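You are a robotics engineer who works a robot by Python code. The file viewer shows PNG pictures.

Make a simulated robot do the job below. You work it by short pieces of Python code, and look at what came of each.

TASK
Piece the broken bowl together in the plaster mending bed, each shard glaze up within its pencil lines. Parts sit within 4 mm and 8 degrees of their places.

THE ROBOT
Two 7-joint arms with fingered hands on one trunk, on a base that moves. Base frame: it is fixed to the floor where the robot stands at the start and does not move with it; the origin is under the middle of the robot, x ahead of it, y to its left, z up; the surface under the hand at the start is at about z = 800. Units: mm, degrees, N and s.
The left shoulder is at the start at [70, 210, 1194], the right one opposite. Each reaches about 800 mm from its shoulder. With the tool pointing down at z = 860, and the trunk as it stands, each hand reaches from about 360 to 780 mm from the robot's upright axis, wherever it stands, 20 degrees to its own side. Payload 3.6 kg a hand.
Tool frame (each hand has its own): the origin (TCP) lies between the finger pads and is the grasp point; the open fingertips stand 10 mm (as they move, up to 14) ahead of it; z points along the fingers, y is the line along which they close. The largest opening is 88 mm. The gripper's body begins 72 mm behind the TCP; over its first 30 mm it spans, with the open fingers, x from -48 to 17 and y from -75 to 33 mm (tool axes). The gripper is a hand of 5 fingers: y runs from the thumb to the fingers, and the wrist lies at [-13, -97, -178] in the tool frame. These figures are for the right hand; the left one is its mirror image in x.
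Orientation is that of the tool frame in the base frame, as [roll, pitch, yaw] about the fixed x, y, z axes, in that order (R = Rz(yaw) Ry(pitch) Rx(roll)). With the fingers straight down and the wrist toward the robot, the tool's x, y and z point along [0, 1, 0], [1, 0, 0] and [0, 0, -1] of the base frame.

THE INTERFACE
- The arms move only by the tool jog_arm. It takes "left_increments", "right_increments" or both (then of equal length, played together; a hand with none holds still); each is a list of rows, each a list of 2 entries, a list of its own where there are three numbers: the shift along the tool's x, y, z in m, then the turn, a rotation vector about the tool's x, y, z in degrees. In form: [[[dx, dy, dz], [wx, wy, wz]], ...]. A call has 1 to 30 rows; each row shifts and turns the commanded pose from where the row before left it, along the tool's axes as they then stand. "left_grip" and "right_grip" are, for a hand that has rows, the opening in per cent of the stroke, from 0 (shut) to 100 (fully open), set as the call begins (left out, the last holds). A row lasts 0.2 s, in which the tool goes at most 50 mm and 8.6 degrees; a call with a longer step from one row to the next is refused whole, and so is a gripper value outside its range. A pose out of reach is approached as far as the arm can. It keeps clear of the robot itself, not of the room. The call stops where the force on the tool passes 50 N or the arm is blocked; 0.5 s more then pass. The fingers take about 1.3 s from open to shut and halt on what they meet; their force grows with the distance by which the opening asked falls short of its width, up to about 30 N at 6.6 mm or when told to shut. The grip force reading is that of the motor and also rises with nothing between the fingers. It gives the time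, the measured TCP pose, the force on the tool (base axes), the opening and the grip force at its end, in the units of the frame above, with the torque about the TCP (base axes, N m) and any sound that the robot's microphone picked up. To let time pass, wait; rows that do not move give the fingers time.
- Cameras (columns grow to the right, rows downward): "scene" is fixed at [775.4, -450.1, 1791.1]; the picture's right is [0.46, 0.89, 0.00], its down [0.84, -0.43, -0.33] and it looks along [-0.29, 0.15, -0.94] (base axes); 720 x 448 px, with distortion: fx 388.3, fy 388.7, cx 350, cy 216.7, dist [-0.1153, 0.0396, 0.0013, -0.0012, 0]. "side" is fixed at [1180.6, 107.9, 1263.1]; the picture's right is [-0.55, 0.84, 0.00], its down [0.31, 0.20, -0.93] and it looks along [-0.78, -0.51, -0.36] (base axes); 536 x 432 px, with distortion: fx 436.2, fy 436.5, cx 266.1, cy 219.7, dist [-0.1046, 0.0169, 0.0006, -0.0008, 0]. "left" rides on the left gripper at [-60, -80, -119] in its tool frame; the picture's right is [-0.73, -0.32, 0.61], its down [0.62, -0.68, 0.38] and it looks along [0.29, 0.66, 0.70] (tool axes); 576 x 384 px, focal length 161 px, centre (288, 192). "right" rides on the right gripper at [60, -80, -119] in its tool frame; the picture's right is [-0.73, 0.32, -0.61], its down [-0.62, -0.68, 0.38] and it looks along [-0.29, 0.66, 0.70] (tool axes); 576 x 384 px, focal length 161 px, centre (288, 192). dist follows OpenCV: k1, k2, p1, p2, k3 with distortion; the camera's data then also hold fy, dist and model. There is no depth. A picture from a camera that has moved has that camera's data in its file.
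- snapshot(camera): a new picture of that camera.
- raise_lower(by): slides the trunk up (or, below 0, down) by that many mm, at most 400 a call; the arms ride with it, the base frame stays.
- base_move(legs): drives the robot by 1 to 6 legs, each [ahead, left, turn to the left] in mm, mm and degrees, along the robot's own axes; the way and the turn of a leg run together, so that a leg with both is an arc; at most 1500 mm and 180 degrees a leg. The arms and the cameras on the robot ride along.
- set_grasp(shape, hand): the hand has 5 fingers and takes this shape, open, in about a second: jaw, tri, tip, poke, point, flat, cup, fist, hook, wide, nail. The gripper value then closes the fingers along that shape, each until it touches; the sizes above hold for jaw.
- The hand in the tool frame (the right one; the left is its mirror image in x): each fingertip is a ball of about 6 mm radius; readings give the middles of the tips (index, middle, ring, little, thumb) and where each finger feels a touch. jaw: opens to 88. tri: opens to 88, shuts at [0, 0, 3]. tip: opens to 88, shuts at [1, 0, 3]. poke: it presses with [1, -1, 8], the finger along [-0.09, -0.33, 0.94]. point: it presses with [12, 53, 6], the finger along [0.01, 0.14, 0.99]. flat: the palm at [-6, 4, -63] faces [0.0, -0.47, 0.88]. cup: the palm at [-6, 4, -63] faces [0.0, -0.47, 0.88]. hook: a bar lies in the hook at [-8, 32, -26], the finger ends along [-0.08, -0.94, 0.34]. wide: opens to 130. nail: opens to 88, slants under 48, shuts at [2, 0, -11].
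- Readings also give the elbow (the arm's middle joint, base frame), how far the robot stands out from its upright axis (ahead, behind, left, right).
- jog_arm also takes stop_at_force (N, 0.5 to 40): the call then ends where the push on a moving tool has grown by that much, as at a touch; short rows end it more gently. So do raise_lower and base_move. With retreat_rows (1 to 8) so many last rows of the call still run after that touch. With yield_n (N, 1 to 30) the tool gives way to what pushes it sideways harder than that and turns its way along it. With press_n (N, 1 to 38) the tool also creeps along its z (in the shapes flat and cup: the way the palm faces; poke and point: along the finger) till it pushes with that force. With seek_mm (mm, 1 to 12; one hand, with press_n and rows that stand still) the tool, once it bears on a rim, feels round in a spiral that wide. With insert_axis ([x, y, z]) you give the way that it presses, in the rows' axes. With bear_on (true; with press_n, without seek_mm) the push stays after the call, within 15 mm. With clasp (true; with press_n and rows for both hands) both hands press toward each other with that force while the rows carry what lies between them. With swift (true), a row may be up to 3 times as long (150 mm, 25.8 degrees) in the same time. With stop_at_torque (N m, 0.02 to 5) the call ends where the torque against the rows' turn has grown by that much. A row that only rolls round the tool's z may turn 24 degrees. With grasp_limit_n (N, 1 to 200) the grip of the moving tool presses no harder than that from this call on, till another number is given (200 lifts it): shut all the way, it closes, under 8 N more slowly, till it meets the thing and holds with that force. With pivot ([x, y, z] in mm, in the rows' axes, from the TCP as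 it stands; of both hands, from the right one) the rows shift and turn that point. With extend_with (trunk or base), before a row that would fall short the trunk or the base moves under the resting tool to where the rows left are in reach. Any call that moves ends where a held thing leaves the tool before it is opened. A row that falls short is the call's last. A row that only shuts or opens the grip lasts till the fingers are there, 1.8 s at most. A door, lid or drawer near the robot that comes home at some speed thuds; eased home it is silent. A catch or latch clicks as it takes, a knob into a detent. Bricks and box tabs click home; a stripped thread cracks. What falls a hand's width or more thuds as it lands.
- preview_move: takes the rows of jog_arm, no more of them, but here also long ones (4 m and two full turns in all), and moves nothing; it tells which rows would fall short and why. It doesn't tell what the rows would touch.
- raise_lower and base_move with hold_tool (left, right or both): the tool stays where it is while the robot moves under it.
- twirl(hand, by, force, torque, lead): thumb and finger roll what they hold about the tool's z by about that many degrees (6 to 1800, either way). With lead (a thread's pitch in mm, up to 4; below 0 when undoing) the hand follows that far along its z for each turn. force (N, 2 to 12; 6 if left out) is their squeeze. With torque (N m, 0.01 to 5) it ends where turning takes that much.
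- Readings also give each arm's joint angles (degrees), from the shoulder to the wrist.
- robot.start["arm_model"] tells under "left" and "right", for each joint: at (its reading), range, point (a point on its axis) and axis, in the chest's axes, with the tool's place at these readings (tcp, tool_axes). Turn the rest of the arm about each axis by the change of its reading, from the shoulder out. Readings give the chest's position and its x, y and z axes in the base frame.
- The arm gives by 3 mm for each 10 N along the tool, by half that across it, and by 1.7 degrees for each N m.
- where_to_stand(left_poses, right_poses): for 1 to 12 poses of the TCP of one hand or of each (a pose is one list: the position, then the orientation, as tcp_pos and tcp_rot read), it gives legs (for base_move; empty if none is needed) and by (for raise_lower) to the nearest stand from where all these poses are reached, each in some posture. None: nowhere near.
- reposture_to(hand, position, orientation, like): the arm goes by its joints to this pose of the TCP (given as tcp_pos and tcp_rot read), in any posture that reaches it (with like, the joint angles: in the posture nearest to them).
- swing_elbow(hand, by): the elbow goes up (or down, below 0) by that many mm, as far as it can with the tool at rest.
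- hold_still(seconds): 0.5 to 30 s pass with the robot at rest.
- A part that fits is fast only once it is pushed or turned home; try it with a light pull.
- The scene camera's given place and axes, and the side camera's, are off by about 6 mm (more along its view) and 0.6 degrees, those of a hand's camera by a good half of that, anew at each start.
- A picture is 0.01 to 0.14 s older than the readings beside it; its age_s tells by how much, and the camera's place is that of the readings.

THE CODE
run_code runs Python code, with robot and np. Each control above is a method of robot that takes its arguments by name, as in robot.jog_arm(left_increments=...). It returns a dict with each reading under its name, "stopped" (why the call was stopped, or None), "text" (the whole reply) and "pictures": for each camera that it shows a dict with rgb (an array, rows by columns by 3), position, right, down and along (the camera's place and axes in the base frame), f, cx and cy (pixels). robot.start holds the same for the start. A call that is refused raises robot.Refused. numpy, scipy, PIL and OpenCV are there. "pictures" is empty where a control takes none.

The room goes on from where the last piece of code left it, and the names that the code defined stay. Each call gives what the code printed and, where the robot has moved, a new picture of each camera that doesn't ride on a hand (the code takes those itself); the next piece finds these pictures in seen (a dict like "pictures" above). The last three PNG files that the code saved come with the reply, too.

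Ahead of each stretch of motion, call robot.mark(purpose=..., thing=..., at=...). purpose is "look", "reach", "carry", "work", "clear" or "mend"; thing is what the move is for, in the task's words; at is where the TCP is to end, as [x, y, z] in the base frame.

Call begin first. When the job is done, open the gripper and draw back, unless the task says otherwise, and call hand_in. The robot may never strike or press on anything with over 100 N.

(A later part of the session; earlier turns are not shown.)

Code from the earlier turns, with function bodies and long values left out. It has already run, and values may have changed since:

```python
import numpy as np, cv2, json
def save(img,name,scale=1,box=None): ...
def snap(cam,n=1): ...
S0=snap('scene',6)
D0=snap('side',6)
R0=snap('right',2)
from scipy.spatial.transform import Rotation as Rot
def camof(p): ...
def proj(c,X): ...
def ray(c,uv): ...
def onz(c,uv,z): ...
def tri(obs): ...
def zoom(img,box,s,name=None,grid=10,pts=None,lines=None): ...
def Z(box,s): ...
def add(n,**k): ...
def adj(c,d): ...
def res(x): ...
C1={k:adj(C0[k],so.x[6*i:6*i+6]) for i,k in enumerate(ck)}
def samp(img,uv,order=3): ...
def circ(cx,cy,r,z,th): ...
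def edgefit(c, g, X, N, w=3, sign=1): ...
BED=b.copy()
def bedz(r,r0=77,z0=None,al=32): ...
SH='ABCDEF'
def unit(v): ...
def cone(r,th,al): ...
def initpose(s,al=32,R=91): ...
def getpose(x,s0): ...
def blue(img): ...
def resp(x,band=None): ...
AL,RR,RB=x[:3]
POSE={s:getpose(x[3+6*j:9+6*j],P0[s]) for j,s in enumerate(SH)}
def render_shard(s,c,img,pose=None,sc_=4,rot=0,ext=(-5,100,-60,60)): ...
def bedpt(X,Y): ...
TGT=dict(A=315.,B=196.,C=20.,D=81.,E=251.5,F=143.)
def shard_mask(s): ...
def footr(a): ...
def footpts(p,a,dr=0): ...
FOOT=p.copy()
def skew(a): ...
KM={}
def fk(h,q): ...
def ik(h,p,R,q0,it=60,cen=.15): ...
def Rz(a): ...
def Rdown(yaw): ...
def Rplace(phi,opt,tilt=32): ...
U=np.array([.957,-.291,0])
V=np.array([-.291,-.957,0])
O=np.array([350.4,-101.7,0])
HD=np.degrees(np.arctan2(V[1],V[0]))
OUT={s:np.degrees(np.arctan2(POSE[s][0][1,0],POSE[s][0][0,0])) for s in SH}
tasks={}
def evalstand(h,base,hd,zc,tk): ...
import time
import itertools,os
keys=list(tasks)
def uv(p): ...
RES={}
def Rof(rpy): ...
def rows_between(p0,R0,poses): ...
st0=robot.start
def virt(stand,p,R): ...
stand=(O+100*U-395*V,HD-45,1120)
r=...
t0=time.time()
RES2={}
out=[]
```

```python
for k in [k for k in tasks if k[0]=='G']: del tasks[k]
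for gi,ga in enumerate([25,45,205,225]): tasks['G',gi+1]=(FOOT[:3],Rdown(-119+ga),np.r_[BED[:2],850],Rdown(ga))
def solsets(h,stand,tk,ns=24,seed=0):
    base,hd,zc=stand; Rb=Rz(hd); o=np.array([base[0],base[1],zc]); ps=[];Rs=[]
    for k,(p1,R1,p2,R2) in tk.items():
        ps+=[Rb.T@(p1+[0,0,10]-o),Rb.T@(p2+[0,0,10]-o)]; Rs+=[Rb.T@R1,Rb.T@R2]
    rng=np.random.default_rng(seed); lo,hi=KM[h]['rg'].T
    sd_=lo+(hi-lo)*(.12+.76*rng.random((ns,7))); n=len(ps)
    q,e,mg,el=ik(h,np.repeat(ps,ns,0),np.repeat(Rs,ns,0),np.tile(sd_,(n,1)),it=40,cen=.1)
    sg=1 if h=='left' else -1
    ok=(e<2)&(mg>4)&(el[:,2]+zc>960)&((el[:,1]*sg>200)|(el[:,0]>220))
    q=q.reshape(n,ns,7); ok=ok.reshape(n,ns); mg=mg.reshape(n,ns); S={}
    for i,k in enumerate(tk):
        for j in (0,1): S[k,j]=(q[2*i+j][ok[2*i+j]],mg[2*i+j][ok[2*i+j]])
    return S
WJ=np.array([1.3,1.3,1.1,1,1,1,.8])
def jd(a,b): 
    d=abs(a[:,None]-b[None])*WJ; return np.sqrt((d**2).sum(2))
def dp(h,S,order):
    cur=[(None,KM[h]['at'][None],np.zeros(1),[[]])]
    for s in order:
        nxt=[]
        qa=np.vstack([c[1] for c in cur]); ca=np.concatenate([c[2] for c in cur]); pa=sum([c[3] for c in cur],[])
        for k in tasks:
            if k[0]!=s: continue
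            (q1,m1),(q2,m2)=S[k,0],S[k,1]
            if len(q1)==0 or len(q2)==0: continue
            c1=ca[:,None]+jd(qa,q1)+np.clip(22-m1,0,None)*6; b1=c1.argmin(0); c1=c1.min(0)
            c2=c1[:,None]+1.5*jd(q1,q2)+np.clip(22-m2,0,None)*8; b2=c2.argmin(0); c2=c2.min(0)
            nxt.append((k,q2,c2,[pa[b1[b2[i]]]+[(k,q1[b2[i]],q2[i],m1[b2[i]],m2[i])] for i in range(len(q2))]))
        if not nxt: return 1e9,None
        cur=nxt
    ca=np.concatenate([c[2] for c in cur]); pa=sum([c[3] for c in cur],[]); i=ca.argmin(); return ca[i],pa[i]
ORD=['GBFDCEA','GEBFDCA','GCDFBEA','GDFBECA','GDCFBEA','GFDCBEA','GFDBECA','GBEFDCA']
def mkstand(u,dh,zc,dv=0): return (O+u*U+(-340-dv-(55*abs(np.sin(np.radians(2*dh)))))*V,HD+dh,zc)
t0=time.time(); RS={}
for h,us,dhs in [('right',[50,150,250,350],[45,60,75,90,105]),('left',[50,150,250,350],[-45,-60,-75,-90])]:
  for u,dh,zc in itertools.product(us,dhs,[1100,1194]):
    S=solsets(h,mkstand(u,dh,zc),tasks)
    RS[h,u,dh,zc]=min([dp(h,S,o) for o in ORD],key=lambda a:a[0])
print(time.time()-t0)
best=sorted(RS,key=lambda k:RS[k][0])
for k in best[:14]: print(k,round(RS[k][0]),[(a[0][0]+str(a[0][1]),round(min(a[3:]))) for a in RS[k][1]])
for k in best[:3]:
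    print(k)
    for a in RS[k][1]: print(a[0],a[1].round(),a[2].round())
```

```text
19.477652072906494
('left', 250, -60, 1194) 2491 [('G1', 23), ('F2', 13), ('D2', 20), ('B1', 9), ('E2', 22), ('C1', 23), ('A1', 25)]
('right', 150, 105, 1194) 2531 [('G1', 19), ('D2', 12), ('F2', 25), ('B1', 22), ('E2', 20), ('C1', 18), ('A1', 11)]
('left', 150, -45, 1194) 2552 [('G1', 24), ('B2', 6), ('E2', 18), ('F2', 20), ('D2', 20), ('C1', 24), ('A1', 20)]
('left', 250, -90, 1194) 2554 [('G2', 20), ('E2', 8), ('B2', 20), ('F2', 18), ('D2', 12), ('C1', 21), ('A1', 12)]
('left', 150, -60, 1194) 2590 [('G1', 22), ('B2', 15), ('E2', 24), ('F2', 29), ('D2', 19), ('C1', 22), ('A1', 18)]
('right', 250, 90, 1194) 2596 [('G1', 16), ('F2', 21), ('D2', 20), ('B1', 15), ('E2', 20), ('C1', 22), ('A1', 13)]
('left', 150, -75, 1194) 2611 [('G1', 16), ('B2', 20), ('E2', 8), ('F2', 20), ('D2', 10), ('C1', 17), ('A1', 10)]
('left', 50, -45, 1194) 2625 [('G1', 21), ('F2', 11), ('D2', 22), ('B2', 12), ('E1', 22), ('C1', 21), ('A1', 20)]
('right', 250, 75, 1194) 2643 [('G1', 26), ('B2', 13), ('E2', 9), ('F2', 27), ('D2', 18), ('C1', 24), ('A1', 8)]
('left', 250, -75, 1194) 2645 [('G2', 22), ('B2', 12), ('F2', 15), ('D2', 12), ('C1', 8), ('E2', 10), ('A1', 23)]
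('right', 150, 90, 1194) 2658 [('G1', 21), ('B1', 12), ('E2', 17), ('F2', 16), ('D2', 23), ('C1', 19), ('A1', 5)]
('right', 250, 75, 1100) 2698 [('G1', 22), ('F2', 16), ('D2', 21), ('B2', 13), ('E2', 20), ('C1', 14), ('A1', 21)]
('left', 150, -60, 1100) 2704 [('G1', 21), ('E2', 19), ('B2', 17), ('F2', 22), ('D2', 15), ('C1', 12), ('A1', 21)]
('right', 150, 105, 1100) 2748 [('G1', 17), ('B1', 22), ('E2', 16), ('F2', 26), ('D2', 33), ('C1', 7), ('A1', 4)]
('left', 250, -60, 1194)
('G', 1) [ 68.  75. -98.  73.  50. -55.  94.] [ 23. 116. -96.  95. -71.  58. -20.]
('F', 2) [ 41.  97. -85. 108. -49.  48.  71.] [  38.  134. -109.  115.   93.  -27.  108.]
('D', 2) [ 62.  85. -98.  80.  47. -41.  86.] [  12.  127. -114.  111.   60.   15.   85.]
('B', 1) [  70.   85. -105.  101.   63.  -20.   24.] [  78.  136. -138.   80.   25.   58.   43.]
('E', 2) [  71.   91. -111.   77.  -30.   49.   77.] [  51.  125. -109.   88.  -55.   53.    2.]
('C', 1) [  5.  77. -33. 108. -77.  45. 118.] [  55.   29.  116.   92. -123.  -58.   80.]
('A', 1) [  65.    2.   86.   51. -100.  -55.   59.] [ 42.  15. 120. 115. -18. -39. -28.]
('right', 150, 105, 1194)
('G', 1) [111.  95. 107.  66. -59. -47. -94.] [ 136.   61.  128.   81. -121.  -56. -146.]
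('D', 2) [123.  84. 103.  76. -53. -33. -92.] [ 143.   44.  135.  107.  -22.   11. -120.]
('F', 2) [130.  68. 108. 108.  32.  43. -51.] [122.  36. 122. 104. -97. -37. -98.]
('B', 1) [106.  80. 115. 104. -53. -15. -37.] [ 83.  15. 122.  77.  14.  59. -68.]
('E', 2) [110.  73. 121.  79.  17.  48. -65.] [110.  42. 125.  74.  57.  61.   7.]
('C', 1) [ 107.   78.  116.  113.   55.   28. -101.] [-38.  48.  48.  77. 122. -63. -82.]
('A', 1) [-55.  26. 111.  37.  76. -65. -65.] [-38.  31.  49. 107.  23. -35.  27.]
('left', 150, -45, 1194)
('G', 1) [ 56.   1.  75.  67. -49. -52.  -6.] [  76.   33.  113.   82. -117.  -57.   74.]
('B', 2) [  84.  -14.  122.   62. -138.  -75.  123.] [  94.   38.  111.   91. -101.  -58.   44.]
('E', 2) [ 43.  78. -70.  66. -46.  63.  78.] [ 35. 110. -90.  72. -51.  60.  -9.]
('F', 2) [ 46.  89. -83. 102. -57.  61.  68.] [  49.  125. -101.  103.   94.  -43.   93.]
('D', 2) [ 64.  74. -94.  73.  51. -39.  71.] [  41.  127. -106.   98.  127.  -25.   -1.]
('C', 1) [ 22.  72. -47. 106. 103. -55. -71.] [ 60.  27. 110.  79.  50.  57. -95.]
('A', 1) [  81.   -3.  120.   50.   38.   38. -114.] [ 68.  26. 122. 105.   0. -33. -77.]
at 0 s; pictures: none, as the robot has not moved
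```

```python
t0=time.time(); RS3={}
for u,dh,zc in itertools.product([120,180,240,300],[-30,-45,-60,-75],[1130,1194,1260]):
    S=solsets('left',mkstand(u,dh,zc,-10),tasks,ns=60)
    RS3[u,dh,zc]=min([dp('left',S,o) for o in ORD],key=lambda a:a[0])
print(time.time()-t0)
best=sorted(RS3,key=lambda k:RS3[k][0])
for k in best[:14]: print(k,round(RS3[k][0]),[(a[0][0]+str(a[0][1]),round(min(a[3:]))) for a in RS3[k][1]])
for k in best[:5]:
    print(k)
    for a in RS3[k][1]: print(a[0],a[1].round(),a[2].round())
```

```text
30.47312092781067
(180, -60, 1194) 2336 [('G1', 21), ('B1', 5), ('E2', 24), ('F2', 25), ('D2', 21), ('C1', 23), ('A1', 20)]
(180, -45, 1260) 2376 [('G1', 11), ('B1', 12), ('E2', 25), ('F2', 27), ('D2', 25), ('C1', 22), ('A1', 21)]
(180, -60, 1130) 2385 [('G1', 30), ('B2', 15), ('E2', 17), ('F2', 18), ('D2', 21), ('C1', 7), ('A1', 23)]
(180, -60, 1260) 2399 [('G1', 23), ('D2', 28), ('C1', 20), ('F2', 36), ('B2', 13), ('E1', 22), ('A1', 26)]
(300, -75, 1130) 2399 [('G2', 19), ('B2', 10), ('E2', 21), ('F2', 21), ('D2', 17), ('C1', 7), ('A1', 17)]
(240, -60, 1194) 2409 [('G1', 17), ('B1', 9), ('E2', 22), ('F2', 21), ('D2', 22), ('C1', 28), ('A1', 20)]
(120, -45, 1260) 2409 [('G1', 22), ('B2', 11), ('E2', 22), ('F2', 28), ('D2', 26), ('C1', 21), ('A1', 23)]
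(180, -75, 1260) 2430 [('G1', 22), ('E2', 22), ('B2', 21), ('F2', 25), ('D2', 13), ('C1', 16), ('A1', 22)]
(180, -45, 1194) 2432 [('G1', 14), ('B1', 13), ('E2', 23), ('F2', 22), ('D2', 17), ('C1', 25), ('A1', 18)]
(120, -60, 1260) 2434 [('G1', 20), ('D2', 25), ('C1', 24), ('F2', 29), ('B2', 19), ('E1', 24), ('A1', 26)]
(120, -60, 1194) 2450 [('G1', 19), ('D2', 24), ('C1', 26), ('F2', 31), ('B2', 19), ('E2', 15), ('A1', 21)]
(240, -75, 1194) 2450 [('G2', 11), ('B2', 18), ('F2', 22), ('D2', 10), ('C1', 12), ('E2', 20), ('A1', 20)]
(120, -45, 1194) 2472 [('G1', 18), ('B1', 7), ('E2', 21), ('F2', 21), ('D2', 19), ('C1', 25), ('A1', 20)]
(120, -60, 1130) 2476 [('G1', 26), ('E2', 22), ('B2', 21), ('F2', 23), ('D2', 12), ('C1', 13), ('A1', 20)]
(180, -60, 1194)
('G', 1) [  71.   85. -105.   81.   48.  -50.   96.] [  41.  118. -114.   88.  105.  -59.  151.]
('B', 1) [  77.   96. -116.  107.   66.  -16.   16.] [  92.  142. -134.   61.    4.   71.   57.]
('E', 2) [  75.   99. -118.   78.  -28.   53.   69.] [  48.  123. -118.   77.  -40.   52.  -17.]
('F', 2) [ 36. 105. -90. 110. -41.  45.  55.] [  -5.  122. -107.  105. -123.  -17.  -23.]
('D', 2) [  28.   94.  -72.   85. -135.   32.  -89.] [   9.  120. -126.   99. -115.  -31.  -98.]
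('C', 1) [ 10.  94. -54. 115. -56.  29.  99.] [  44.   37.  120.   85. -115.  -58.   74.]
('A', 1) [ 57.  -1.  79.  69. -79. -57.  42.] [ 35.  26. 127. 107. -11. -42. -36.]
(180, -45, 1260)
('G', 1) [  70.   53. -111.   56.   52.  -44.   93.] [ 39.  98. -96.  81.  93. -70. 161.]
('B', 1) [  78.   64. -125.   88.   64.   -8.   24.] [ 122.  134. -135.   61.  -28.   65.   69.]
('E', 2) [  65.   68. -112.   59.  -24.   53.   65.] [  59.  104. -110.   74.  -63.   56.    0.]
('F', 2) [  72.   77. -120.   95.  -50.   49.   63.] [  59.  118. -113.  103.   80.  -40.  107.]
('D', 2) [  64.   64. -105.   65.   46.  -32.   84.] [  56.  122. -118.   99.   99.  -23.   23.]
('C', 1) [ 25.  62. -55.  97.  97. -51. -73.] [ 53.  22. 115.  75.  53.  59. -87.]
('A', 1) [ 69.   4. 118.  23.  31.  47. -97.] [ 53.  15. 124. 101.   4. -26. -62.]
(180, -60, 1130)
('G', 1) [ 95.  13. 117.  87. -68. -31. -46.] [132.  57.  97.  93.  10.  37. -85.]
('B', 2) [102.  -3. 132.  85.  30.  65. -59.] [ 126.   54.   89.   98.   64.   51. -140.]
('E', 2) [133.  52. 130.  85.  49.  64.  23.] [140.  62.  82.  80.  47.  61. -71.]
('F', 2) [145.  46. 129. 117.  27.  46.   0.] [125.  54.  86. 109.  84.  52. 146.]
('D', 2) [104.  26. 124.  92. 126.  35.  92.] [141.  63.  71. 102.  84.  60.  78.]
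('C', 1) [120.  15. 140. 123.  81.  63.  -6.] [ 88.  51. 115.  92.  16.  39. -85.]
('A', 1) [  96.    4.  124.   77.   40.   28. -128.] [ 89.  52. 117. 114.  -2. -43. -96.]
(180, -60, 1260)
('G', 1) [  65.   77. -112.   71.   47.  -41.  105.] [  31.  104. -118.   79.  118.  -47.  149.]
('D', 2) [ 36.  85. -86.  75.  37. -27. 100.] [  -6.  104. -119.   93.   86.   38.   72.]
('C', 1) [  0.  83. -47. 106. -62.  29.  96.] [-28.  95. -70.  74. -68.  61. -24.]
('F', 2) [ -4.  96. -60. 101. -30.  38.  43.] [  -8.  111. -104.   99. -104.  -16.  -38.]
('B', 2) [  76.   -3.  122.   68. -128.  -68.  121.] [ 81.  59. 126.  89. -92. -54.  36.]
('E', 1) [  73.   -1.  123.   93. -100.  -28.   47.] [ -28.    7.  101.   84. -104.   50.  122.]
('A', 1) [ 50.   3.  76.  57. -77. -54.  53.] [  9.   9. 114.  98. -20. -38.   8.]
(300, -75, 1130)
('G', 2) [ 106.   25.  128.   85.   33.   15. -138.] [103.  61. 101.  99.  46.  59. -92.]
('B', 2) [102.   7. 132.  80.  30.  71. -50.] [ 117.   56.   87.  113.   78.   58. -148.]
('E', 2) [143.  54. 119.  94.  57.  59.  22.] [142.  63.  72.  98.  58.  60. -79.]
('F', 2) [142.  43. 125. 123.  48.  47.  -8.] [119.  58.  84. 123.  94.  58. 140.]
('D', 2) [107.  31. 122.  97. 131.  32.  93.] [146.  66.  60. 118.  93.  64.  70.]
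('C', 1) [124.  21. 140. 123.  87.  59.   0.] [ 91.  55. 115. 106.  18.  36. -83.]
('A', 1) [  97.   13.  125.   74.   30.   33. -114.] [ 90.  57. 119. 127.   4. -46. -97.]
at 0 s; pictures: none, as the robot has not moved
```

```python
def solsets2(h,stand,tk,ns=50,seed=0):
    base,hd,zc=stand; Rb=Rz(hd); o=np.array([base[0],base[1],zc]); ps=[];Rs=[];ph=[]
    for k,(p1,R1,p2,R2) in tk.items():
        ps+=[Rb.T@(p1-o),Rb.T@(p2-o)]; Rs+=[Rb.T@R1,Rb.T@R2]; ph+=[Rb.T@(p1+[0,0,100]-o),Rb.T@(p2+[0,0,60]-o)]
    rng=np.random.default_rng(seed); lo,hi=KM[h]['rg'].T
    sd_=lo+(hi-lo)*(.1+.8*rng.random((ns,7))); n=len(ps); RR_=np.repeat(Rs,ns,0)
    q,e,mg,el=ik(h,np.repeat(ps,ns,0),RR_,np.tile(sd_,(n,1)),it=35,cen=.06)
    qh,eh,mh,elh=ik(h,np.repeat(ph,ns,0),RR_,q,it=8,cen=0)
    sg=1 if h=='left' else -1
    ok=(e<2)&(eh<2)&(mg>5)&(mh>1)&(el[:,2]+zc>925)&((el[:,1]*sg>200)|(el[:,0]>220))
    mg=np.minimum(mg,mh+8)
    qh=qh.reshape(n,ns,7); ok=ok.reshape(n,ns); mg=mg.reshape(n,ns); S={}
    for i,k in enumerate(tk):
        for j in (0,1):
            Q=qh[2*i+j][ok[2*i+j]]; M=mg[2*i+j][ok[2*i+j]]; keep=[]
            for a in np.argsort(-M):
                if all(abs(Q[a]-Q[b]).max()>18 for b in keep): keep.append(a)
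            S[k,j]=(Q[keep],M[keep])
    return S
def edgecost(h,a,b,tmax):
    ss=np.linspace(0,1,7); Q=a[:,None,None]*(1-ss)[:,None]+b[None,:,None]*ss[:,None]
    p,R,_,_=fk(h,Q.reshape(-1,7)); p=p.reshape(len(a),len(b),7,3); R=R.reshape(len(a),len(b),7,3,3)
    L=np.linalg.norm(np.diff(p,axis=2),axis=3).sum(2)
    d=p[:,:,-1]-p[:,:,0]; d/=np.linalg.norm(d,axis=2,keepdims=True); w=p-p[:,:,:1]
    dev=np.linalg.norm(w-(w*d[:,:,None]).sum(3,keepdims=True)*d[:,:,None],axis=3).max(2)
    sink=np.minimum(p[:,:,0,2],p[:,:,-1,2])-p[...,2].min(2)
    tilt=np.degrees(np.arccos(np.clip(-R[...,2,2],-1,1))).max(2)
    rot=np.degrees(np.arccos(np.clip(((R[:,:,1:]*R[:,:,:-1]).sum((3,4))-1)/2,-1,1))).sum(2)
    return .5*jd(a,b)+.15*L+.4*rot+np.clip(dev-110,0,None)*3+np.clip(sink-15,0,None)*4+np.clip(tilt-tmax,0,None)*4
def dp2(h,S,order,EC):
    def ec(k1,k2,a,b,tm):
        if (k1,k2) not in EC: EC[k1,k2]=edgecost(h,a,b,tm)
        return EC[k1,k2]
    cur=[('st',KM[h]['at'][None],np.zeros(1),[[]])]
    for s in order:
        nxt=[]; ca=np.concatenate([c[2] for c in cur]); pa=sum([c[3] for c in cur],[])
        for k in tasks:
            if k[0]!=s: continue
            (q1,m1),(q2,m2)=S[k,0],S[k,1]
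            if len(q1)==0 or len(q2)==0: continue
            E1=np.vstack([ec((c[0],1),(k,0),c[1],q1,55) for c in cur])
            c1=ca[:,None]+E1+np.clip(18-m1,0,None)*6; b1=c1.argmin(0); c1=c1.min(0)
            E2=ec((k,0),(k,1),q1,q2,40)
            c2=c1[:,None]+1.3*E2+np.clip(20-m2,0,None)*8; b2=c2.argmin(0); c2=c2.min(0)
            nxt.append((k,q2,c2,[pa[b1[b2[i]]]+[(k,q1[b2[i]],q2[i],m1[b2[i]],m2[i],E1[b1[b2[i]],b2[i]],E2[b2[i],i])] for i in range(len(q2))]))
        if not nxt: return 1e9,None
        cur=nxt
    ca=np.concatenate([c[2] for c in cur]); pa=sum([c[3] for c in cur],[]); i=ca.argmin(); return ca[i],pa[i]
ORD=['G'+''.join(p)+'A' for p in itertools.permutations('BCDEF')]
def okord(o):
    ring='CDFBE'; done={o[1]}
    for s in o[2:6]:
        i=ring.index(s); nb=[ring[j] for j in (i-1,i+1) if 0<=j<5]
        if sum(n in done for n in nb)>1: return False
        done.add(s)
    return True
ORD=[o for o in ORD if okord(o)]; print(len(ORD))
RS4={}; t0=time.time()
for h,us,dhs in [('left',[100,180,260],[-30,-45,-60,-75]),('right',[100,200,300,380],[30,45,60,80,100])]:
  for u,dh,zc in itertools.product(us,dhs,[1130,1230]):
    S=solsets2(h,mkstand(u,dh,zc,-10),tasks); EC={}
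    RS4[h,u,dh,zc]=min([dp2(h,S,o,EC) for o in ORD],key=lambda a:a[0])
print(time.time()-t0)
best=sorted(RS4,key=lambda k:RS4[k][0])
for k in best[:14]: print(k,round(RS4[k][0]),[(a[0][0]+str(a[0][1]),round(min(a[3:5]))) for a in RS4[k][1]])
for k in best[:5]:
    print(k)
    for a in RS4[k][1]: print(a[0],a[1].round(),a[2].round(),round(a[5]),round(a[6]))
```

```text
16
44.49422287940979
('right', 100, 80, 1230) 3800 [('G1', 13), ('F2', 13), ('D2', 12), ('B2', 10), ('C1', 20), ('E1', 16), ('A1', 12)]
('right', 300, 30, 1230) 3875 [('G1', 12), ('B2', 16), ('F2', 6), ('D2', 21), ('E1', 12), ('C2', 8), ('A1', 24)]
('right', 200, 80, 1230) 3892 [('G1', 24), ('F2', 19), ('D2', 7), ('C1', 21), ('B2', 7), ('E2', 15), ('A1', 10)]
('right', 300, 60, 1230) 4055 [('G1', 26), ('B2', 5), ('F2', 14), ('D2', 11), ('C1', 13), ('E1', 8), ('A1', 26)]
('left', 100, -60, 1130) 4112 [('G1', 23), ('D2', 9), ('F2', 10), ('B2', 10), ('E2', 15), ('C1', 9), ('A1', 6)]
('right', 300, 60, 1130) 4163 [('G1', 17), ('F2', 17), ('D2', 14), ('C1', 16), ('B2', 15), ('E2', 7), ('A1', 8)]
('left', 100, -45, 1130) 4359 [('G1', 14), ('E1', 18), ('B2', 11), ('F2', 13), ('D2', 20), ('C1', 6), ('A1', 19)]
('left', 180, -60, 1130) 4413 [('G1', 25), ('B2', 10), ('F2', 17), ('D2', 22), ('E2', 15), ('C1', 9), ('A1', 21)]
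('left', 180, -45, 1230) 4930 [('G1', 10), ('D2', 16), ('C1', 6), ('F2', 21), ('B1', 9), ('E2', 21), ('A1', 6)]
('left', 180, -75, 1230) 4950 [('G1', 10), ('B2', 21), ('F2', 26), ('D2', 14), ('E2', 15), ('C1', 18), ('A1', 6)]
('left', 260, -75, 1130) 5013 [('G1', 20), ('D2', 13), ('F2', 16), ('C1', 11), ('B2', 16), ('E2', 17), ('A1', 14)]
('right', 200, 100, 1230) 5023 [('G1', 19), ('E1', 15), ('B1', 19), ('F2', 7), ('D2', 26), ('C1', 15), ('A1', 15)]
('left', 260, -60, 1230) 5085 [('G1', 5), ('D2', 21), ('C1', 5), ('F2', 17), ('B1', 5), ('E2', 24), ('A1', 9)]
('right', 100, 100, 1230) 5203 [('G1', 21), ('C1', 24), ('D2', 20), ('F2', 9), ('B1', 6), ('E2', 8), ('A1', 13)]
('right', 100, 80, 1230)
('G', 1) [-27.  36.  66.  94.  30. -76.  18.] [ 53.  63. -60.  66. 110. -59. -63.] 147 253
('F', 2) [  57.  104.  -92.  118.  115.  -76. -129.] [ 68.  68. -79.  89.  77. -72.  32.] 137 178
('D', 2) [  77.  111. -109.   96.   47.  -51.   92.] [  86.   59. -102.   86.   79.  -76.  102.] 134 121
('B', 2) [  84.  141. -118.   98.  135.  -56.  -99.] [ 70.  65. -79.  73.  90. -72. -36.] 226 151
('C', 1) [  46.  120. -100.  132.   99.  -69. -149.] [ 32.  53. -27.  65. 119. -54. -76.] 270 260
('E', 1) [-51.  32.  62. 112.  70. -63. -19.] [  33.   -9.   30.   81.  105.   67. -123.] 309 328
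('A', 1) [-32.  29.  85.  88.  55. -77. -30.] [ 17.  53. -22.  94.   7. -43.  56.] 299 235
('right', 300, 30, 1230)
('G', 1) [ 34.  42.  -7.  68.  35. -66.   7.] [ 75.  13. -90.  44. 120. -68. -82.] 179 248
('B', 2) [  74.   81.  -98.   72.  135.  -71. -105.] [  88.   14. -109.   56.  109.  -67.  -56.] 135 144
('F', 2) [ 107.   49. -142.  102.  121.  -79. -147.] [  90.   21. -110.   77.   92.  -62.   16.] 142 181
('D', 2) [  82.   57. -105.   72.   56.  -46.   66.] [  95.   12. -117.   78.   91.  -65.   89.] 126 120
('E', 1) [  89.   75. -115.   91.  114.  -31.  -38.] [ 31. -11. -29.  75. -50. -75.  63.] 154 232
('C', 2) [ 35. 114. -86. 128.  64.  -4.  12.] [  95.   -4. -126.   53.  -69.   72.  -45.] 400 532
('A', 1) [  94.   70. -131.   57.  -33.   32.  126.] [  78.   26. -108.   84.    3.  -26.   91.] 291 157
('right', 200, 80, 1230)
('G', 1) [-46.  33.  75.  91.  46. -65.  14.] [ 11.  76. -23.  89. 109. -56. -61.] 145 233
('F', 2) [  53.  119. -101.  124.  112.  -70. -141.] [ 77.  87. -95. 109.  77. -65.  36.] 158 183
('D', 2) [  72.  123. -112.   98.   46.  -38.   88.] [ 78.  77. -94. 109.  72. -79. 108.] 128 122
('C', 1) [  39.  130. -113.  131.  -86.   56.   17.] [ 52.  82. -82.  86.  -8.  37.  74.] 393 351
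('B', 2) [  76.  143. -124.   86.  -30.   63.   58.] [ 76.  84. -93.  95. -87.  65. 147.] 159 147
('E', 2) [-28. 122. -51.  98. -47.  55. -17.] [  84.   73. -100.   79.  -78.   74.   86.] 322 412
('A', 1) [  82.  138. -122.   76.  -33.   28.  120.] [  76.   85. -112.  112.  -11.  -44.  111.] 193 166
('right', 300, 60, 1230)
('G', 1) [-30.  50.  56.  80.  49. -63.   6.] [ 56.  66. -70.  85. 113. -59. -68.] 133 224
('B', 2) [  97.  126. -118.   74.  129.  -79. -113.] [  93.   67. -112.   93.   97.  -63.  -40.] 178 136
('F', 2) [ 19. 109. -65. 118. -67.  73.  31.] [  90.   71. -108.  107.   80.  -64.   29.] 272 260
('D', 2) [  91.  106. -117.   89.   52.  -42.   67.] [ 101.   60. -122.  109.   77.  -69.  104.] 123 123
('C', 1) [  50.  123. -103.  124.  -92.   76.    8.] [ 29.  59. -37.  83. -53.  56. 100.] 394 287
('E', 1) [-49.  41.  60. 100. -95.  67. 136.] [ 11.   4.   1. 106. -49. -80.  53.] 219 297
('A', 1) [-48.  53.  66.  61. -90.  61. 132.] [  71.   73. -104.  110.  -10.  -36.  102.] 338 311
('left', 100, -60, 1130)
('G', 1) [ 53. 108. -70.  93.  63. -58.  75.] [  34.  130. -111.   79.  116.  -64.  128.] 572 334
('D', 2) [  6. 125. -64.  94.  85. -14.  68.] [  24.  135. -134.   83.   24.   44.  111.] 168 147
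('F', 2) [ 16. 137. -79. 119. -15.  60.  30.] [  30.  144. -118.   93.  -25.   35. -144.] 168 185
('B', 2) [-30. 132. -14. 101. -55.  79.  -8.] [  37.  139. -111.   83.  -41.   53.  -77.] 185 163
('E', 2) [ 13. 123. -75.  84.   3.  66.  50.] [  48.  130. -113.   60.  -38.   72.  -31.] 163 136
('C', 1) [-13. 146. -56. 130.  30.  44.  23.] [  17.  121. -112.   81.  -75.   66.  -43.] 215 248
('A', 1) [-39. 143. -27.  91. -74.  39. -65.] [ -14.  119. -115.  103.   -3.  -37. -139.] 234 301
at 0 s; pictures: none, as the robot has not moved
```

```python
t0=time.time(); RS5={}
ORD=['G'+''.join(p)+'A' for p in itertools.permutations('BCDEF')]; ORD=[o for o in ORD if okord(o)]
for h,us,dhs,zs_ in [('right',[240,300,360],[25,38,50],[1194,1250,1310]),('right',[60,130,200],[70,85],[1194,1260]),('left',[60,130,200],[-25,-38,-52],[1100,1170,1240])]:
  for u,dh,zc in itertools.product(us,dhs,zs_):
    S=solsets2(h,mkstand(u,dh,zc,-10),tasks,ns=70); EC={}
    RS5[h,u,dh,zc]=min([dp2(h,S,o,EC) for o in ORD],key=lambda a:a[0])
print(time.time()-t0)
best=sorted(RS5,key=lambda k:RS5[k][0])
for k in best[:20]: print(k,round(RS5[k][0]),[(a[0][0]+str(a[0][1]),round(min(a[3:5]))) for a in RS5[k][1]])
for k in best[:4]+[k for k in best if k[0]=='left'][:2]:
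    print(k,round(RS5[k][0]))
    for a in RS5[k][1]: print(a[0],a[1].round(),a[2].round(),round(a[5]),round(a[6]))
```

```text
59.52283334732056
('right', 200, 70, 1260) 3582 [('G1', 21), ('F2', 14), ('D2', 15), ('B2', 8), ('C1', 17), ('E1', 8), ('A1', 16)]
('right', 60, 85, 1260) 3603 [('G1', 16), ('F2', 18), ('D2', 15), ('B2', 7), ('C1', 23), ('E1', 9), ('A1', 11)]
('right', 130, 70, 1260) 3712 [('G1', 15), ('F2', 10), ('D2', 16), ('B2', 5), ('C1', 12), ('E1', 16), ('A1', 23)]
('right', 300, 38, 1250) 3781 [('G1', 19), ('F2', 7), ('D2', 23), ('C2', 17), ('B2', 19), ('E1', 12), ('A1', 30)]
('right', 240, 50, 1310) 3950 [('G1', 13), ('C2', 12), ('D2', 26), ('F2', 14), ('B2', 20), ('E1', 18), ('A1', 21)]
('left', 130, -52, 1170) 3965 [('G1', 11), ('B2', 12), ('F2', 11), ('D2', 21), ('E2', 7), ('C1', 7), ('A1', 10)]
('right', 130, 70, 1194) 4325 [('G1', 23), ('B2', 17), ('E1', 14), ('F2', 9), ('D2', 8), ('C1', 18), ('A1', 18)]
('right', 130, 85, 1194) 4351 [('G1', 19), ('F2', 15), ('D2', 13), ('C1', 15), ('B2', 10), ('E2', 10), ('A1', 8)]
('left', 60, -52, 1170) 4411 [('G2', 10), ('B2', 16), ('F2', 16), ('D2', 13), ('E2', 7), ('C1', 7), ('A1', 19)]
('left', 130, -52, 1100) 4476 [('G1', 23), ('B2', 10), ('F2', 16), ('D2', 18), ('E2', 11), ('C1', 8), ('A1', 20)]
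('right', 60, 85, 1194) 4567 [('G1', 19), ('B2', 9), ('F2', 15), ('D2', 7), ('C1', 16), ('E1', 9), ('A1', 15)]
('right', 200, 70, 1194) 4596 [('G1', 14), ('B2', 13), ('F2', 10), ('E2', 10), ('D2', 11), ('C1', 19), ('A1', 13)]
('right', 130, 85, 1260) 4629 [('G1', 17), ('F2', 23), ('D2', 7), ('C1', 22), ('B2', 12), ('E2', 8), ('A1', 7)]
('left', 200, -52, 1240) 4695 [('G1', 11), ('D2', 19), ('C1', 11), ('F2', 21), ('B1', 10), ('E2', 27), ('A1', 9)]
('left', 200, -52, 1170) 4834 [('G1', 12), ('D2', 5), ('C1', 6), ('F2', 15), ('B1', 9), ('E2', 17), ('A1', 8)]
('right', 200, 85, 1260) 4915 [('G1', 27), ('C1', 6), ('D2', 8), ('F2', 8), ('B1', 7), ('E2', 18), ('A1', 23)]
('right', 200, 85, 1194) 5005 [('G1', 20), ('C1', 10), ('D2', 8), ('F2', 15), ('B1', 14), ('E2', 15), ('A1', 17)]
('left', 60, -52, 1240) 5021 [('G1', 13), ('F2', 8), ('B2', 18), ('E1', 13), ('D2', 14), ('C1', 18), ('A1', 8)]
('left', 60, -52, 1100) 5070 [('G1', 21), ('E1', 11), ('B2', 18), ('F2', 13), ('D2', 14), ('C1', 14), ('A1', 20)]
('left', 130, -52, 1240) 5223 [('G1', 23), ('C1', 14), ('D2', 14), ('F2', 6), ('B2', 14), ('E1', 13), ('A1', 12)]
('right', 200, 70, 1260) 3582
('G', 1) [-24.  38.  61.  86.  35. -68.   8.] [ 38.  59. -44.  75. 100. -64. -65.] 149 206
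('F', 2) [  57.  102.  -98.  116.  108.  -75. -137.] [ 62.  69. -78.  97.  73. -69.  31.] 145 180
('D', 2) [  71.  105. -110.   91.   45.  -39.   91.] [  82.   60. -102.   97.   73.  -73.  104.] 133 121
('B', 2) [  98.  136. -121.   85.  126.  -69. -105.] [ 68.  65. -84.  83.  89. -68. -37.] 229 153
('C', 1) [  44.  116. -105.  126.   92.  -66. -158.] [ 27.  53. -30.  71. 121. -55. -81.] 268 285
('E', 1) [-44.  32.  59. 105.  74. -66. -36.] [  17.    4.    5.   91.  125.   79. -118.] 223 292
('A', 1) [-29.  36.  79.  74.  60. -73. -43.] [ 17.  59. -36. 100.   0. -37.  68.] 312 211
('right', 60, 85, 1260) 3603
('G', 1) [-24.  31.  68.  93.  25. -73.  18.] [ 57.  62. -71.  58. 119. -54. -69.] 195 271
('F', 2) [  59.  101.  -99.  113.  115.  -71. -129.] [ 72.  68. -89.  82.  80. -65.  32.] 134 178
('D', 2) [  63.  108. -107.   94.   45.  -45.  105.] [  80.   58. -100.   79.   78.  -73.  101.] 134 155
('B', 2) [  88.  143. -123.   99.  132.  -52.  -98.] [ 65.  63. -77.  66.  90. -69. -38.] 227 178
('C', 1) [  48.  115. -106.  129.   98.  -64. -144.] [ 32.  51. -26.  55. 121. -55. -82.] 252 243
('E', 1) [-27.  18.  67. 111.  54. -80. -30.] [  37.   -7.   37.   71.   99.   63. -115.] 183 290
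('A', 1) [-26.  24.  89.  88.  48. -78. -32.] [ 15.  49. -18.  87.   3. -40.  57.] 284 195
('right', 130, 70, 1260) 3712
('G', 1) [ -8.  35.  55.  87.  22. -74.   9.] [ 52.  46. -51.  56.  98. -67. -69.] 185 207
('F', 2) [  61.   91.  -95.  111.  110.  -79. -130.] [ 77.  56. -94.  82.  80. -65.  28.] 142 176
('D', 2) [  73.   96. -108.   89.   46.  -47.   93.] [  83.   47. -104.   79.   79.  -72.   99.] 131 119
('B', 2) [ 103.  133. -122.   92.  120.  -65.  -93.] [  89.   49. -116.   64.  109.  -59.  -44.] 226 146
('C', 1) [  58.  109. -105.  126.  -87.   77.   32.] [ 45.  43. -42.  53. -57.  57.  96.] 299 221
('E', 1) [ 11. 111. -73. 106.  82.  10.  16.] [ 31.  -6.  14.  72. -69. -69.  65.] 197 327
('A', 1) [ -43.   41.   63.   81. -111.   58.  157.] [ 35.  51. -49.  86.   3. -37.  66.] 333 285
('right', 300, 38, 1250) 3781
('G', 1) [ 21.  46.   9.  70.  35. -65.   5.] [ 74.  27. -91.  55. 121. -63. -80.] 163 209
('F', 2) [ 106.   63. -143.  105.  114.  -80. -145.] [  90.   33. -111.   84.   88.  -59.   20.] 146 182
('D', 2) [  86.   67. -117.   75.   56.  -40.   72.] [  95.   23. -120.   85.   87.  -63.   94.] 125 118
('C', 2) [  57.  121. -111.  125.  101.   -4.  -31.] [  96.    8. -128.   64.  -73.   68.  -39.] 362 472
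('B', 2) [  89.   90. -122.   72.  -38.   68.   67.] [  93.   25. -122.   65.  -64.   58.  126.] 236 132
('E', 1) [ 70.  86. -99.  92. 115. -29. -43.] [ 26.  -4. -23.  81. -50. -75.  63.] 296 261
('A', 1) [ 59.  82. -89.  57. -44.  34. 128.] [  80.   36. -114.   89.   -8.  -29.  105.] 292 160
('left', 130, -52, 1170) 3965
('G', 1) [ 51.  10.  62.  87. -38. -78. -11.] [  92.   47.  105.   86. -127.  -54.   67.] 1075 200
('B', 2) [  99.  -15.  118.   88. -140.  -72.  108.] [ 112.   50.   95.   92. -111.  -60.   40.] 134 138
('F', 2) [121.  19. 122. 117.  53.  73. -24.] [108.  50.  93. 103.  87.  62. 149.] 274 215
('D', 2) [ 92.  13. 106.  91. 124.  54. 112.] [123.  60.  84.  96.  86.  68.  82.] 127 132
('E', 2) [123.  38. 126.  83.  60.  80.  20.] [126.  60.  92.  72.  50.  68. -71.] 146 128
('C', 1) [119.  -0. 131. 124.  78.  78.  -5.] [137.  59. 109.  86. -50.  52. -43.] 169 204
('A', 1) [ 109.    3.  135.   79.   12.   26. -115.] [ 121.   54.  105.  109.    5.  -40. -128.] 202 162
('left', 60, -52, 1170) 4411
('G', 2) [ 49.  15.  63.  85. -46. -79.   6.] [  85.   67.  109.   57. -135.  -73.   90.] 1111 197
('B', 2) [  98.  -11.  115.   97. -137.  -65.   97.] [ 111.   62.   91.   76. -111.  -65.   41.] 203 141
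('F', 2) [122.  29. 115. 113.  47.  73. -30.] [105.  62.  91.  88.  87.  67. 152.] 288 222
('D', 2) [119.  34. 122.  88. 109.  33.  88.] [143.  71.  67.  77.  78.  67.  88.] 139 132
('E', 2) [160.  61. 125.  76.  16.  68.  39.] [143.  74.  78.  50.  43.  73. -65.] 267 205
('C', 1) [124.  14. 127. 125.  68.  72. -12.] [135.  68. 103.  72. -43.  50. -55.] 178 199
('A', 1) [ 104.    3.  122.   86.   52.   24. -153.] [ 91.  60. 112.  96. -11. -39. -96.] 213 171
at 0 s; pictures: none, as the robot has not moved
```

```python
t0=time.time(); RS6={}
ORD=['G'+''.join(p)+'A' for p in itertools.permutations('BCDEF')]
for u,dh,zc in itertools.product([150,210,270,330],[55,68,82],[1230,1280,1330]):
    S=solsets2('right',mkstand(u,dh,zc,-5),tasks,ns=150); EC={}
    RS6[u,dh,zc]=min([dp2('right',S,o,EC) for o in ORD if okord(o)],key=lambda a:a[0])
print(time.time()-t0)
best=sorted(RS6,key=lambda k:RS6[k][0])
for k in best[:14]: print(k,round(RS6[k][0]),[(a[0][0]+str(a[0][1]),round(min(a[3:5]))) for a in RS6[k][1]])
for k in best[:5]:
    print(k,round(RS6[k][0]))
    for a in RS6[k][1]: print(a[0],a[1].round(),a[2].round(),round(a[3]),round(a[4]),round(a[5]),round(a[6]))
```

```text
85.81322813034058
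(210, 68, 1280) 3404 [('G1', 22), ('F2', 17), ('D2', 23), ('B2', 6), ('C1', 15), ('E1', 10), ('A1', 18)]
(210, 68, 1330) 3493 [('G1', 19), ('B2', 17), ('E2', 11), ('F2', 22), ('D2', 25), ('C1', 13), ('A1', 17)]
(210, 82, 1230) 3601 [('G1', 23), ('F2', 23), ('D2', 10), ('C1', 22), ('B2', 7), ('E2', 11), ('A1', 9)]
(270, 82, 1230) 3650 [('G2', 20), ('F2', 18), ('D2', 6), ('C1', 8), ('B2', 5), ('E2', 13), ('A1', 10)]
(150, 68, 1280) 3695 [('G1', 13), ('B2', 17), ('F2', 11), ('D2', 16), ('C1', 9), ('E1', 13), ('A1', 18)]
(210, 68, 1230) 3781 [('G1', 20), ('F2', 12), ('D2', 12), ('B2', 11), ('C1', 15), ('E1', 10), ('A1', 12)]
(150, 82, 1230) 3818 [('G1', 12), ('F2', 19), ('D2', 11), ('C1', 20), ('B2', 8), ('E2', 7), ('A1', 10)]
(270, 68, 1230) 3828 [('G1', 28), ('B2', 9), ('F2', 12), ('D2', 11), ('C1', 12), ('E1', 14), ('A1', 23)]
(150, 82, 1330) 3917 [('G1', 14), ('C1', 11), ('D2', 16), ('F2', 22), ('B2', 8), ('E1', 21), ('A1', 18)]
(210, 55, 1280) 4171 [('G1', 19), ('F2', 12), ('D2', 25), ('B2', 22), ('E1', 9), ('C2', 9), ('A1', 6)]
(150, 82, 1280) 4242 [('G1', 12), ('B2', 13), ('E2', 9), ('F2', 24), ('D2', 11), ('C1', 20), ('A1', 12)]
(270, 68, 1280) 4298 [('G1', 20), ('E1', 17), ('B2', 9), ('F2', 20), ('D2', 17), ('C1', 8), ('A1', 18)]
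(150, 68, 1230) 4457 [('G1', 10), ('C1', 11), ('D2', 5), ('F2', 11), ('B2', 11), ('E2', 8), ('A1', 7)]
(330, 55, 1230) 4581 [('G1', 18), ('F2', 9), ('D2', 20), ('C1', 19), ('B2', 11), ('E1', 14), ('A1', 24)]
(210, 68, 1280) 3404
('G', 1) [-15.  36.  60.  81.  30. -67.   1.] [ 42.  57. -52.  70. 104. -61. -69.] 22 22 216 211
('F', 2) [  41.   98.  -85.  113.  109.  -72. -140.] [ 69.  66. -90.  95.  75. -63.  30.] 17 26 144 181
('D', 2) [  75.  100. -116.   87.   44.  -37.   92.] [  91.   55. -119.   94.   77.  -64.  105.] 23 24 131 125
('B', 2) [ 108.  135. -124.   80.  119.  -73. -105.] [  87.   61. -115.   79.  101.  -56.  -41.] 6 32 229 146
('C', 1) [  58.  114. -115.  122.   88.  -71. -159.] [ 29.  49. -31.  66. 120. -58. -84.] 15 21 284 221
('E', 1) [-27.  25.  61. 100.  63. -79. -45.] [  18.   -2.   11.   88.  120.   70. -119.] 10 16 165 297
('A', 1) [-25.  38.  76.  68.  59. -71. -46.] [ 12.  50. -26.  96.   3. -34.  55.] 18 55 271 196
(210, 68, 1330) 3493
('G', 1) [-55.  64.  32.  74.  54. -30.  43.] [ 47.  54. -67.  62. -66.  54. 102.] 19 27 155 248
('B', 2) [  14.   97. -107.   72.   34.   58.   18.] [ 52.  57. -69.  73. -99.  66. 137.] 17 21 342 328
('E', 2) [  90.   77. -143.   77.  -78.   76.   -5.] [  74.   45. -103.   51.  -73.   67.   71.] 11 17 177 132
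('F', 2) [  59.   91. -109.  106.  -73.   67.   38.] [  76.   62. -108.   89.   77.  -51.   31.] 22 38 150 234
('D', 2) [  71.   92. -124.   79.   37.  -29.  106.] [  83.   52. -118.   89.   74.  -59.  105.] 25 29 132 117
('C', 1) [  63.  105. -126.  115.   86.  -64. -157.] [ 36.  48. -49.  55. 138. -54. -99.] 13 19 280 221
('A', 1) [-19.  37.  75.  59.  57. -67. -54.] [  9.  42. -21.  88.  -1. -27.  50.] 17 57 221 196
(210, 82, 1230) 3601
('G', 1) [-48.  31.  79.  89.  48. -65.  10.] [-11.  74.   1.  91. 106. -59. -61.] 24 23 157 192
('F', 2) [  45.  122. -100.  124.  115.  -64. -146.] [ 31.  92. -51. 112.  78. -62.  36.] 23 24 174 192
('D', 2) [  30.  119. -100.   97.   30.  -19.  128.] [-41. 121.   4. 112.  88. -48. 113.] 23 10 197 170
('C', 1) [  32.  130. -115.  130.  -83.   48.   13.] [ 62.  87. -95.  89.  -1.  37.  68.] 22 42 311 401
('B', 2) [  76.  145. -126.   83.  -28.   65.   55.] [ 58.  89. -75.  98. -87.  65. 147.] 7 24 150 153
('E', 2) [ 36. 112. -87.  98. -77.  78.  -5.] [ 68.  78. -81.  83. -83.  77.  86.] 11 12 169 183
('A', 1) [  84.  141. -123.   72.  -33.   32.  118.] [  72.   90. -110.  114.  -14.  -44.  112.] 9 34 198 198
(270, 82, 1230) 3650
('G', 2) [-51.  32.  87.  75.  70. -65. -29.] [-45.  83.  24.  92. 124. -62. -88.] 23 20 209 187
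('F', 2) [  53.  130. -112.  124.  109.  -66. -153.] [ 44. 103. -72. 120.  78. -54.  35.] 18 29 199 196
('D', 2) [  45.  124. -114.   95.   29.  -15.  121.] [-19. 110. -14. 123.  77. -55. 115.] 6 23 160 167
('C', 1) [  33.  132. -125.  125.  -83.   41.    3.] [ 59.  95. -98.  97.   5.  38.  59.] 8 40 305 403
('B', 2) [  79.  146. -129.   71.  -28.   74.   48.] [ 67.  99. -89. 107. -87.  60. 145.] 5 28 159 151
('E', 2) [  48.  118. -102.   99.  -81.   76.  -10.] [ 61.  89. -78.  94. -81.  73.  86.] 13 16 165 132
('A', 1) [  87.  141. -126.   59.  -25.   41.  105.] [  66.   99. -109.  122.  -23.  -43.  118.] 10 30 198 240
(150, 68, 1280) 3695
('G', 1) [-61.  69.  40.  83.  51. -39.  53.] [ 55.  46. -63.  54. -73.  62. 107.] 13 20 137 272
('B', 2) [  47.  111. -113.   87.    0.   47.   45.] [ 72.  51. -89.  64. -87.  66. 136.] 17 20 211 271
('F', 2) [  63.   89. -101.  108.  -71.   78.   47.] [ 75.  55. -95.  81.  79. -63.  27.] 11 25 137 262
('D', 2) [  62.   93. -101.   85.   45.  -42.   95.] [ 78.  47. -99.  79.  75. -72.  98.] 41 16 135 141
('C', 1) [  71.  108. -119.  122.   89.  -80. -151.] [ 49.  44. -58.  50. 137. -55. -93.] 9 19 280 205
('E', 1) [-23.  28.  52. 102.  58. -76. -37.] [  29.   -7.   15.   72.  110.   66. -114.] 13 18 196 277
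('A', 1) [-20.  36.  70.  75.  53. -71. -38.] [ 31.  48. -45.  85.   1. -33.  63.] 18 55 258 208
at 0 s; pictures: none, as the robot has not moved
```

```python
stand=mkstand(210,68,1280,-5); print(stand)
def pose6(p,R): return list(map(float,p))+list(map(float,Rot.from_matrix(R).as_euler('xyz',degrees=True)))
seq=[('G',1),('F',2),('D',2),('B',2),('C',1),('E',1),('A',1)]
for k in seq+[('B',1),('C',2),('E',2)]:
    p1,R1,p2,R2=tasks[k]
    ps=[pose6(*virt(stand,*a)) for a in [(p1,R1),(p1+[0,0,100],R1),(p2+[0,0,60],R2),(p2,R2)]]
    print(k,robot.where_to_stand(right_poses=ps)['text'].replace('\n',' | '))
def prev(stand,ks):
    poses=[]
    for k in ks:
        p1,R1,p2,R2=tasks[k]; up=np.array([0,0,100.])
        poses+=[virt(stand,*a) for a in [(p1+up,R1),(p1,R1),(p1+up*1.2,R1),(p2+up*.7,R2),(p2,R2),(p2+up*.7,R2)]]
    try:
        r=robot.preview_move(right_increments=rows_between(np.array(st0['right_tcp_pos']),Rof(st0['right_tcp_rot']),poses))
        print(ks,r['text'].split('\n')[0])
    except robot.Refused as e: print(ks,'refused',e)
prev(stand,seq[:1]); prev(stand,seq[:2])
for k in seq[1:]: prev(stand,[k])
```

```text
(array([659.97, 194.35,   0.  ]), np.float64(-38.913217710273756), 1280)
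('G', 1) legs: [[0.0, -75.0, 0.0]] | by: -100.0
('F', 2) legs: [] | by: 0.0
('D', 2) legs: [] | by: -100.0
('B', 2) legs: [] | by: -200.0
('C', 1) legs: [] | by: -200.0
('E', 1) legs: [] | by: -100.0
('A', 1) legs: [[0.0, -75.0, 0.0]] | by: -100.0
('B', 1) legs: [[75.0, 75.0, 0.0]] | by: -100.0
('C', 2) legs: [[75.0, 75.0, 0.0]] | by: 0.0
('E', 2) legs: [[0.0, -75.0, 0.0], [0.0, 0.0, 15.0]] | by: -100.0
[('G', 1)] every row is in reach
[('G', 1), ('F', 2)] every row is in reach
[('F', 2)] right hand would fall short: row 1, 2, 3, 4, 5 (row 1: joint 1, 6 at its end (1 is at the shoulder); short by 159.0 mm and 73.0 degrees; another posture of the arm reaches the last pose; with extend_with the robot looks for a place from which the rows are in reach)
[('D', 2)] every row is in reach
[('B', 2)] right hand would fall short: row 3, 5, 6 (row 3: joint 1, 6 at its end (1 is at the shoulder); short by 5.0 mm and 0.0 degrees; another posture of the arm reaches the last pose; with extend_with the robot looks for a place from which the rows are in reach)
[('C', 1)] right hand would fall short: row 1, 2, 3, 4, 5, 6 (row 1: joint 1, 6 at its end (1 is at the shoulder); short by 278.0 mm and 114.0 degrees; another posture of the arm reaches the last pose; with extend_with the robot looks for a place from which the rows are in reach)
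[('E', 1)] every row is in reach
[('A', 1)] every row is in reach
at 0 s; pictures: scene, side
```

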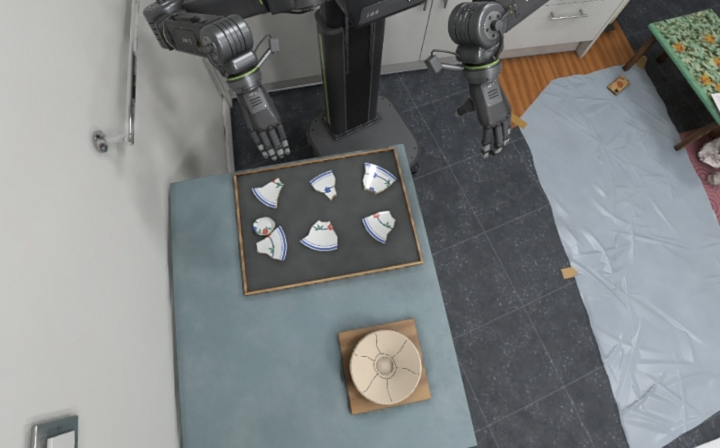

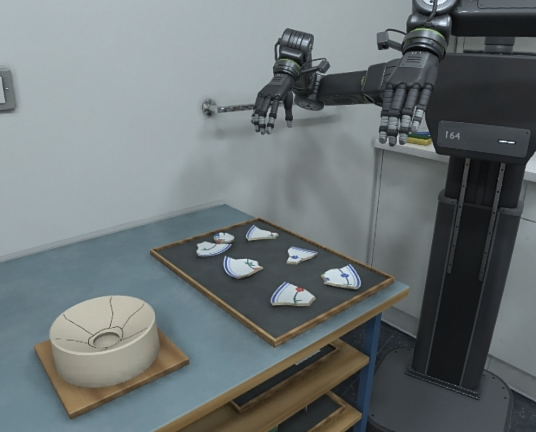

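```python
def rsq(hx,hy,r,z):
    pts=[]
    for cx,cy,a0 in [(hx-r,hy-r,0),(-hx+r,hy-r,90),(-hx+r,-hy+r,180),(hx-r,-hy+r,270)]:
        for a in np.radians(np.linspace(a0,a0+90,8)): pts.append([cx+r*np.cos(a),cy+r*np.sin(a),z])
    return np.array(pts+pts[:1])
def tv(u,v,z): return O+u*U+v*V+[0,0,z]
Ls=lambda c:[(proj(c,rsq(262,262,150,120)),(255,0,0)),(proj(c,rsq(262,262,150,60)),(0,255,0))]+[(proj(c,np.array([tv(-15,-30,z) for z in np.linspace(800,0,9)])),(255,255,0))]+[(proj(c,np.array([tv(u,-30,z) for u in np.linspace(-15,600,9)])),(0,255,255)) for z in (800,500,250,0)]
zoom(S0['rgb'],(280,60,480,260),4,'a.png',lines=Ls(C1['S']),grid=20)
zoom(D0['rgb'],(216,250,536,432),4,'b.png',lines=Ls(C1['D']),grid=20)
zoom(R0['rgb'],(0,130,260,384),4,'c.png',lines=Ls(C1['R0'])[:3],grid=20)
```

```text
at 0 s; pictures: a.png, b.png, c.png
```

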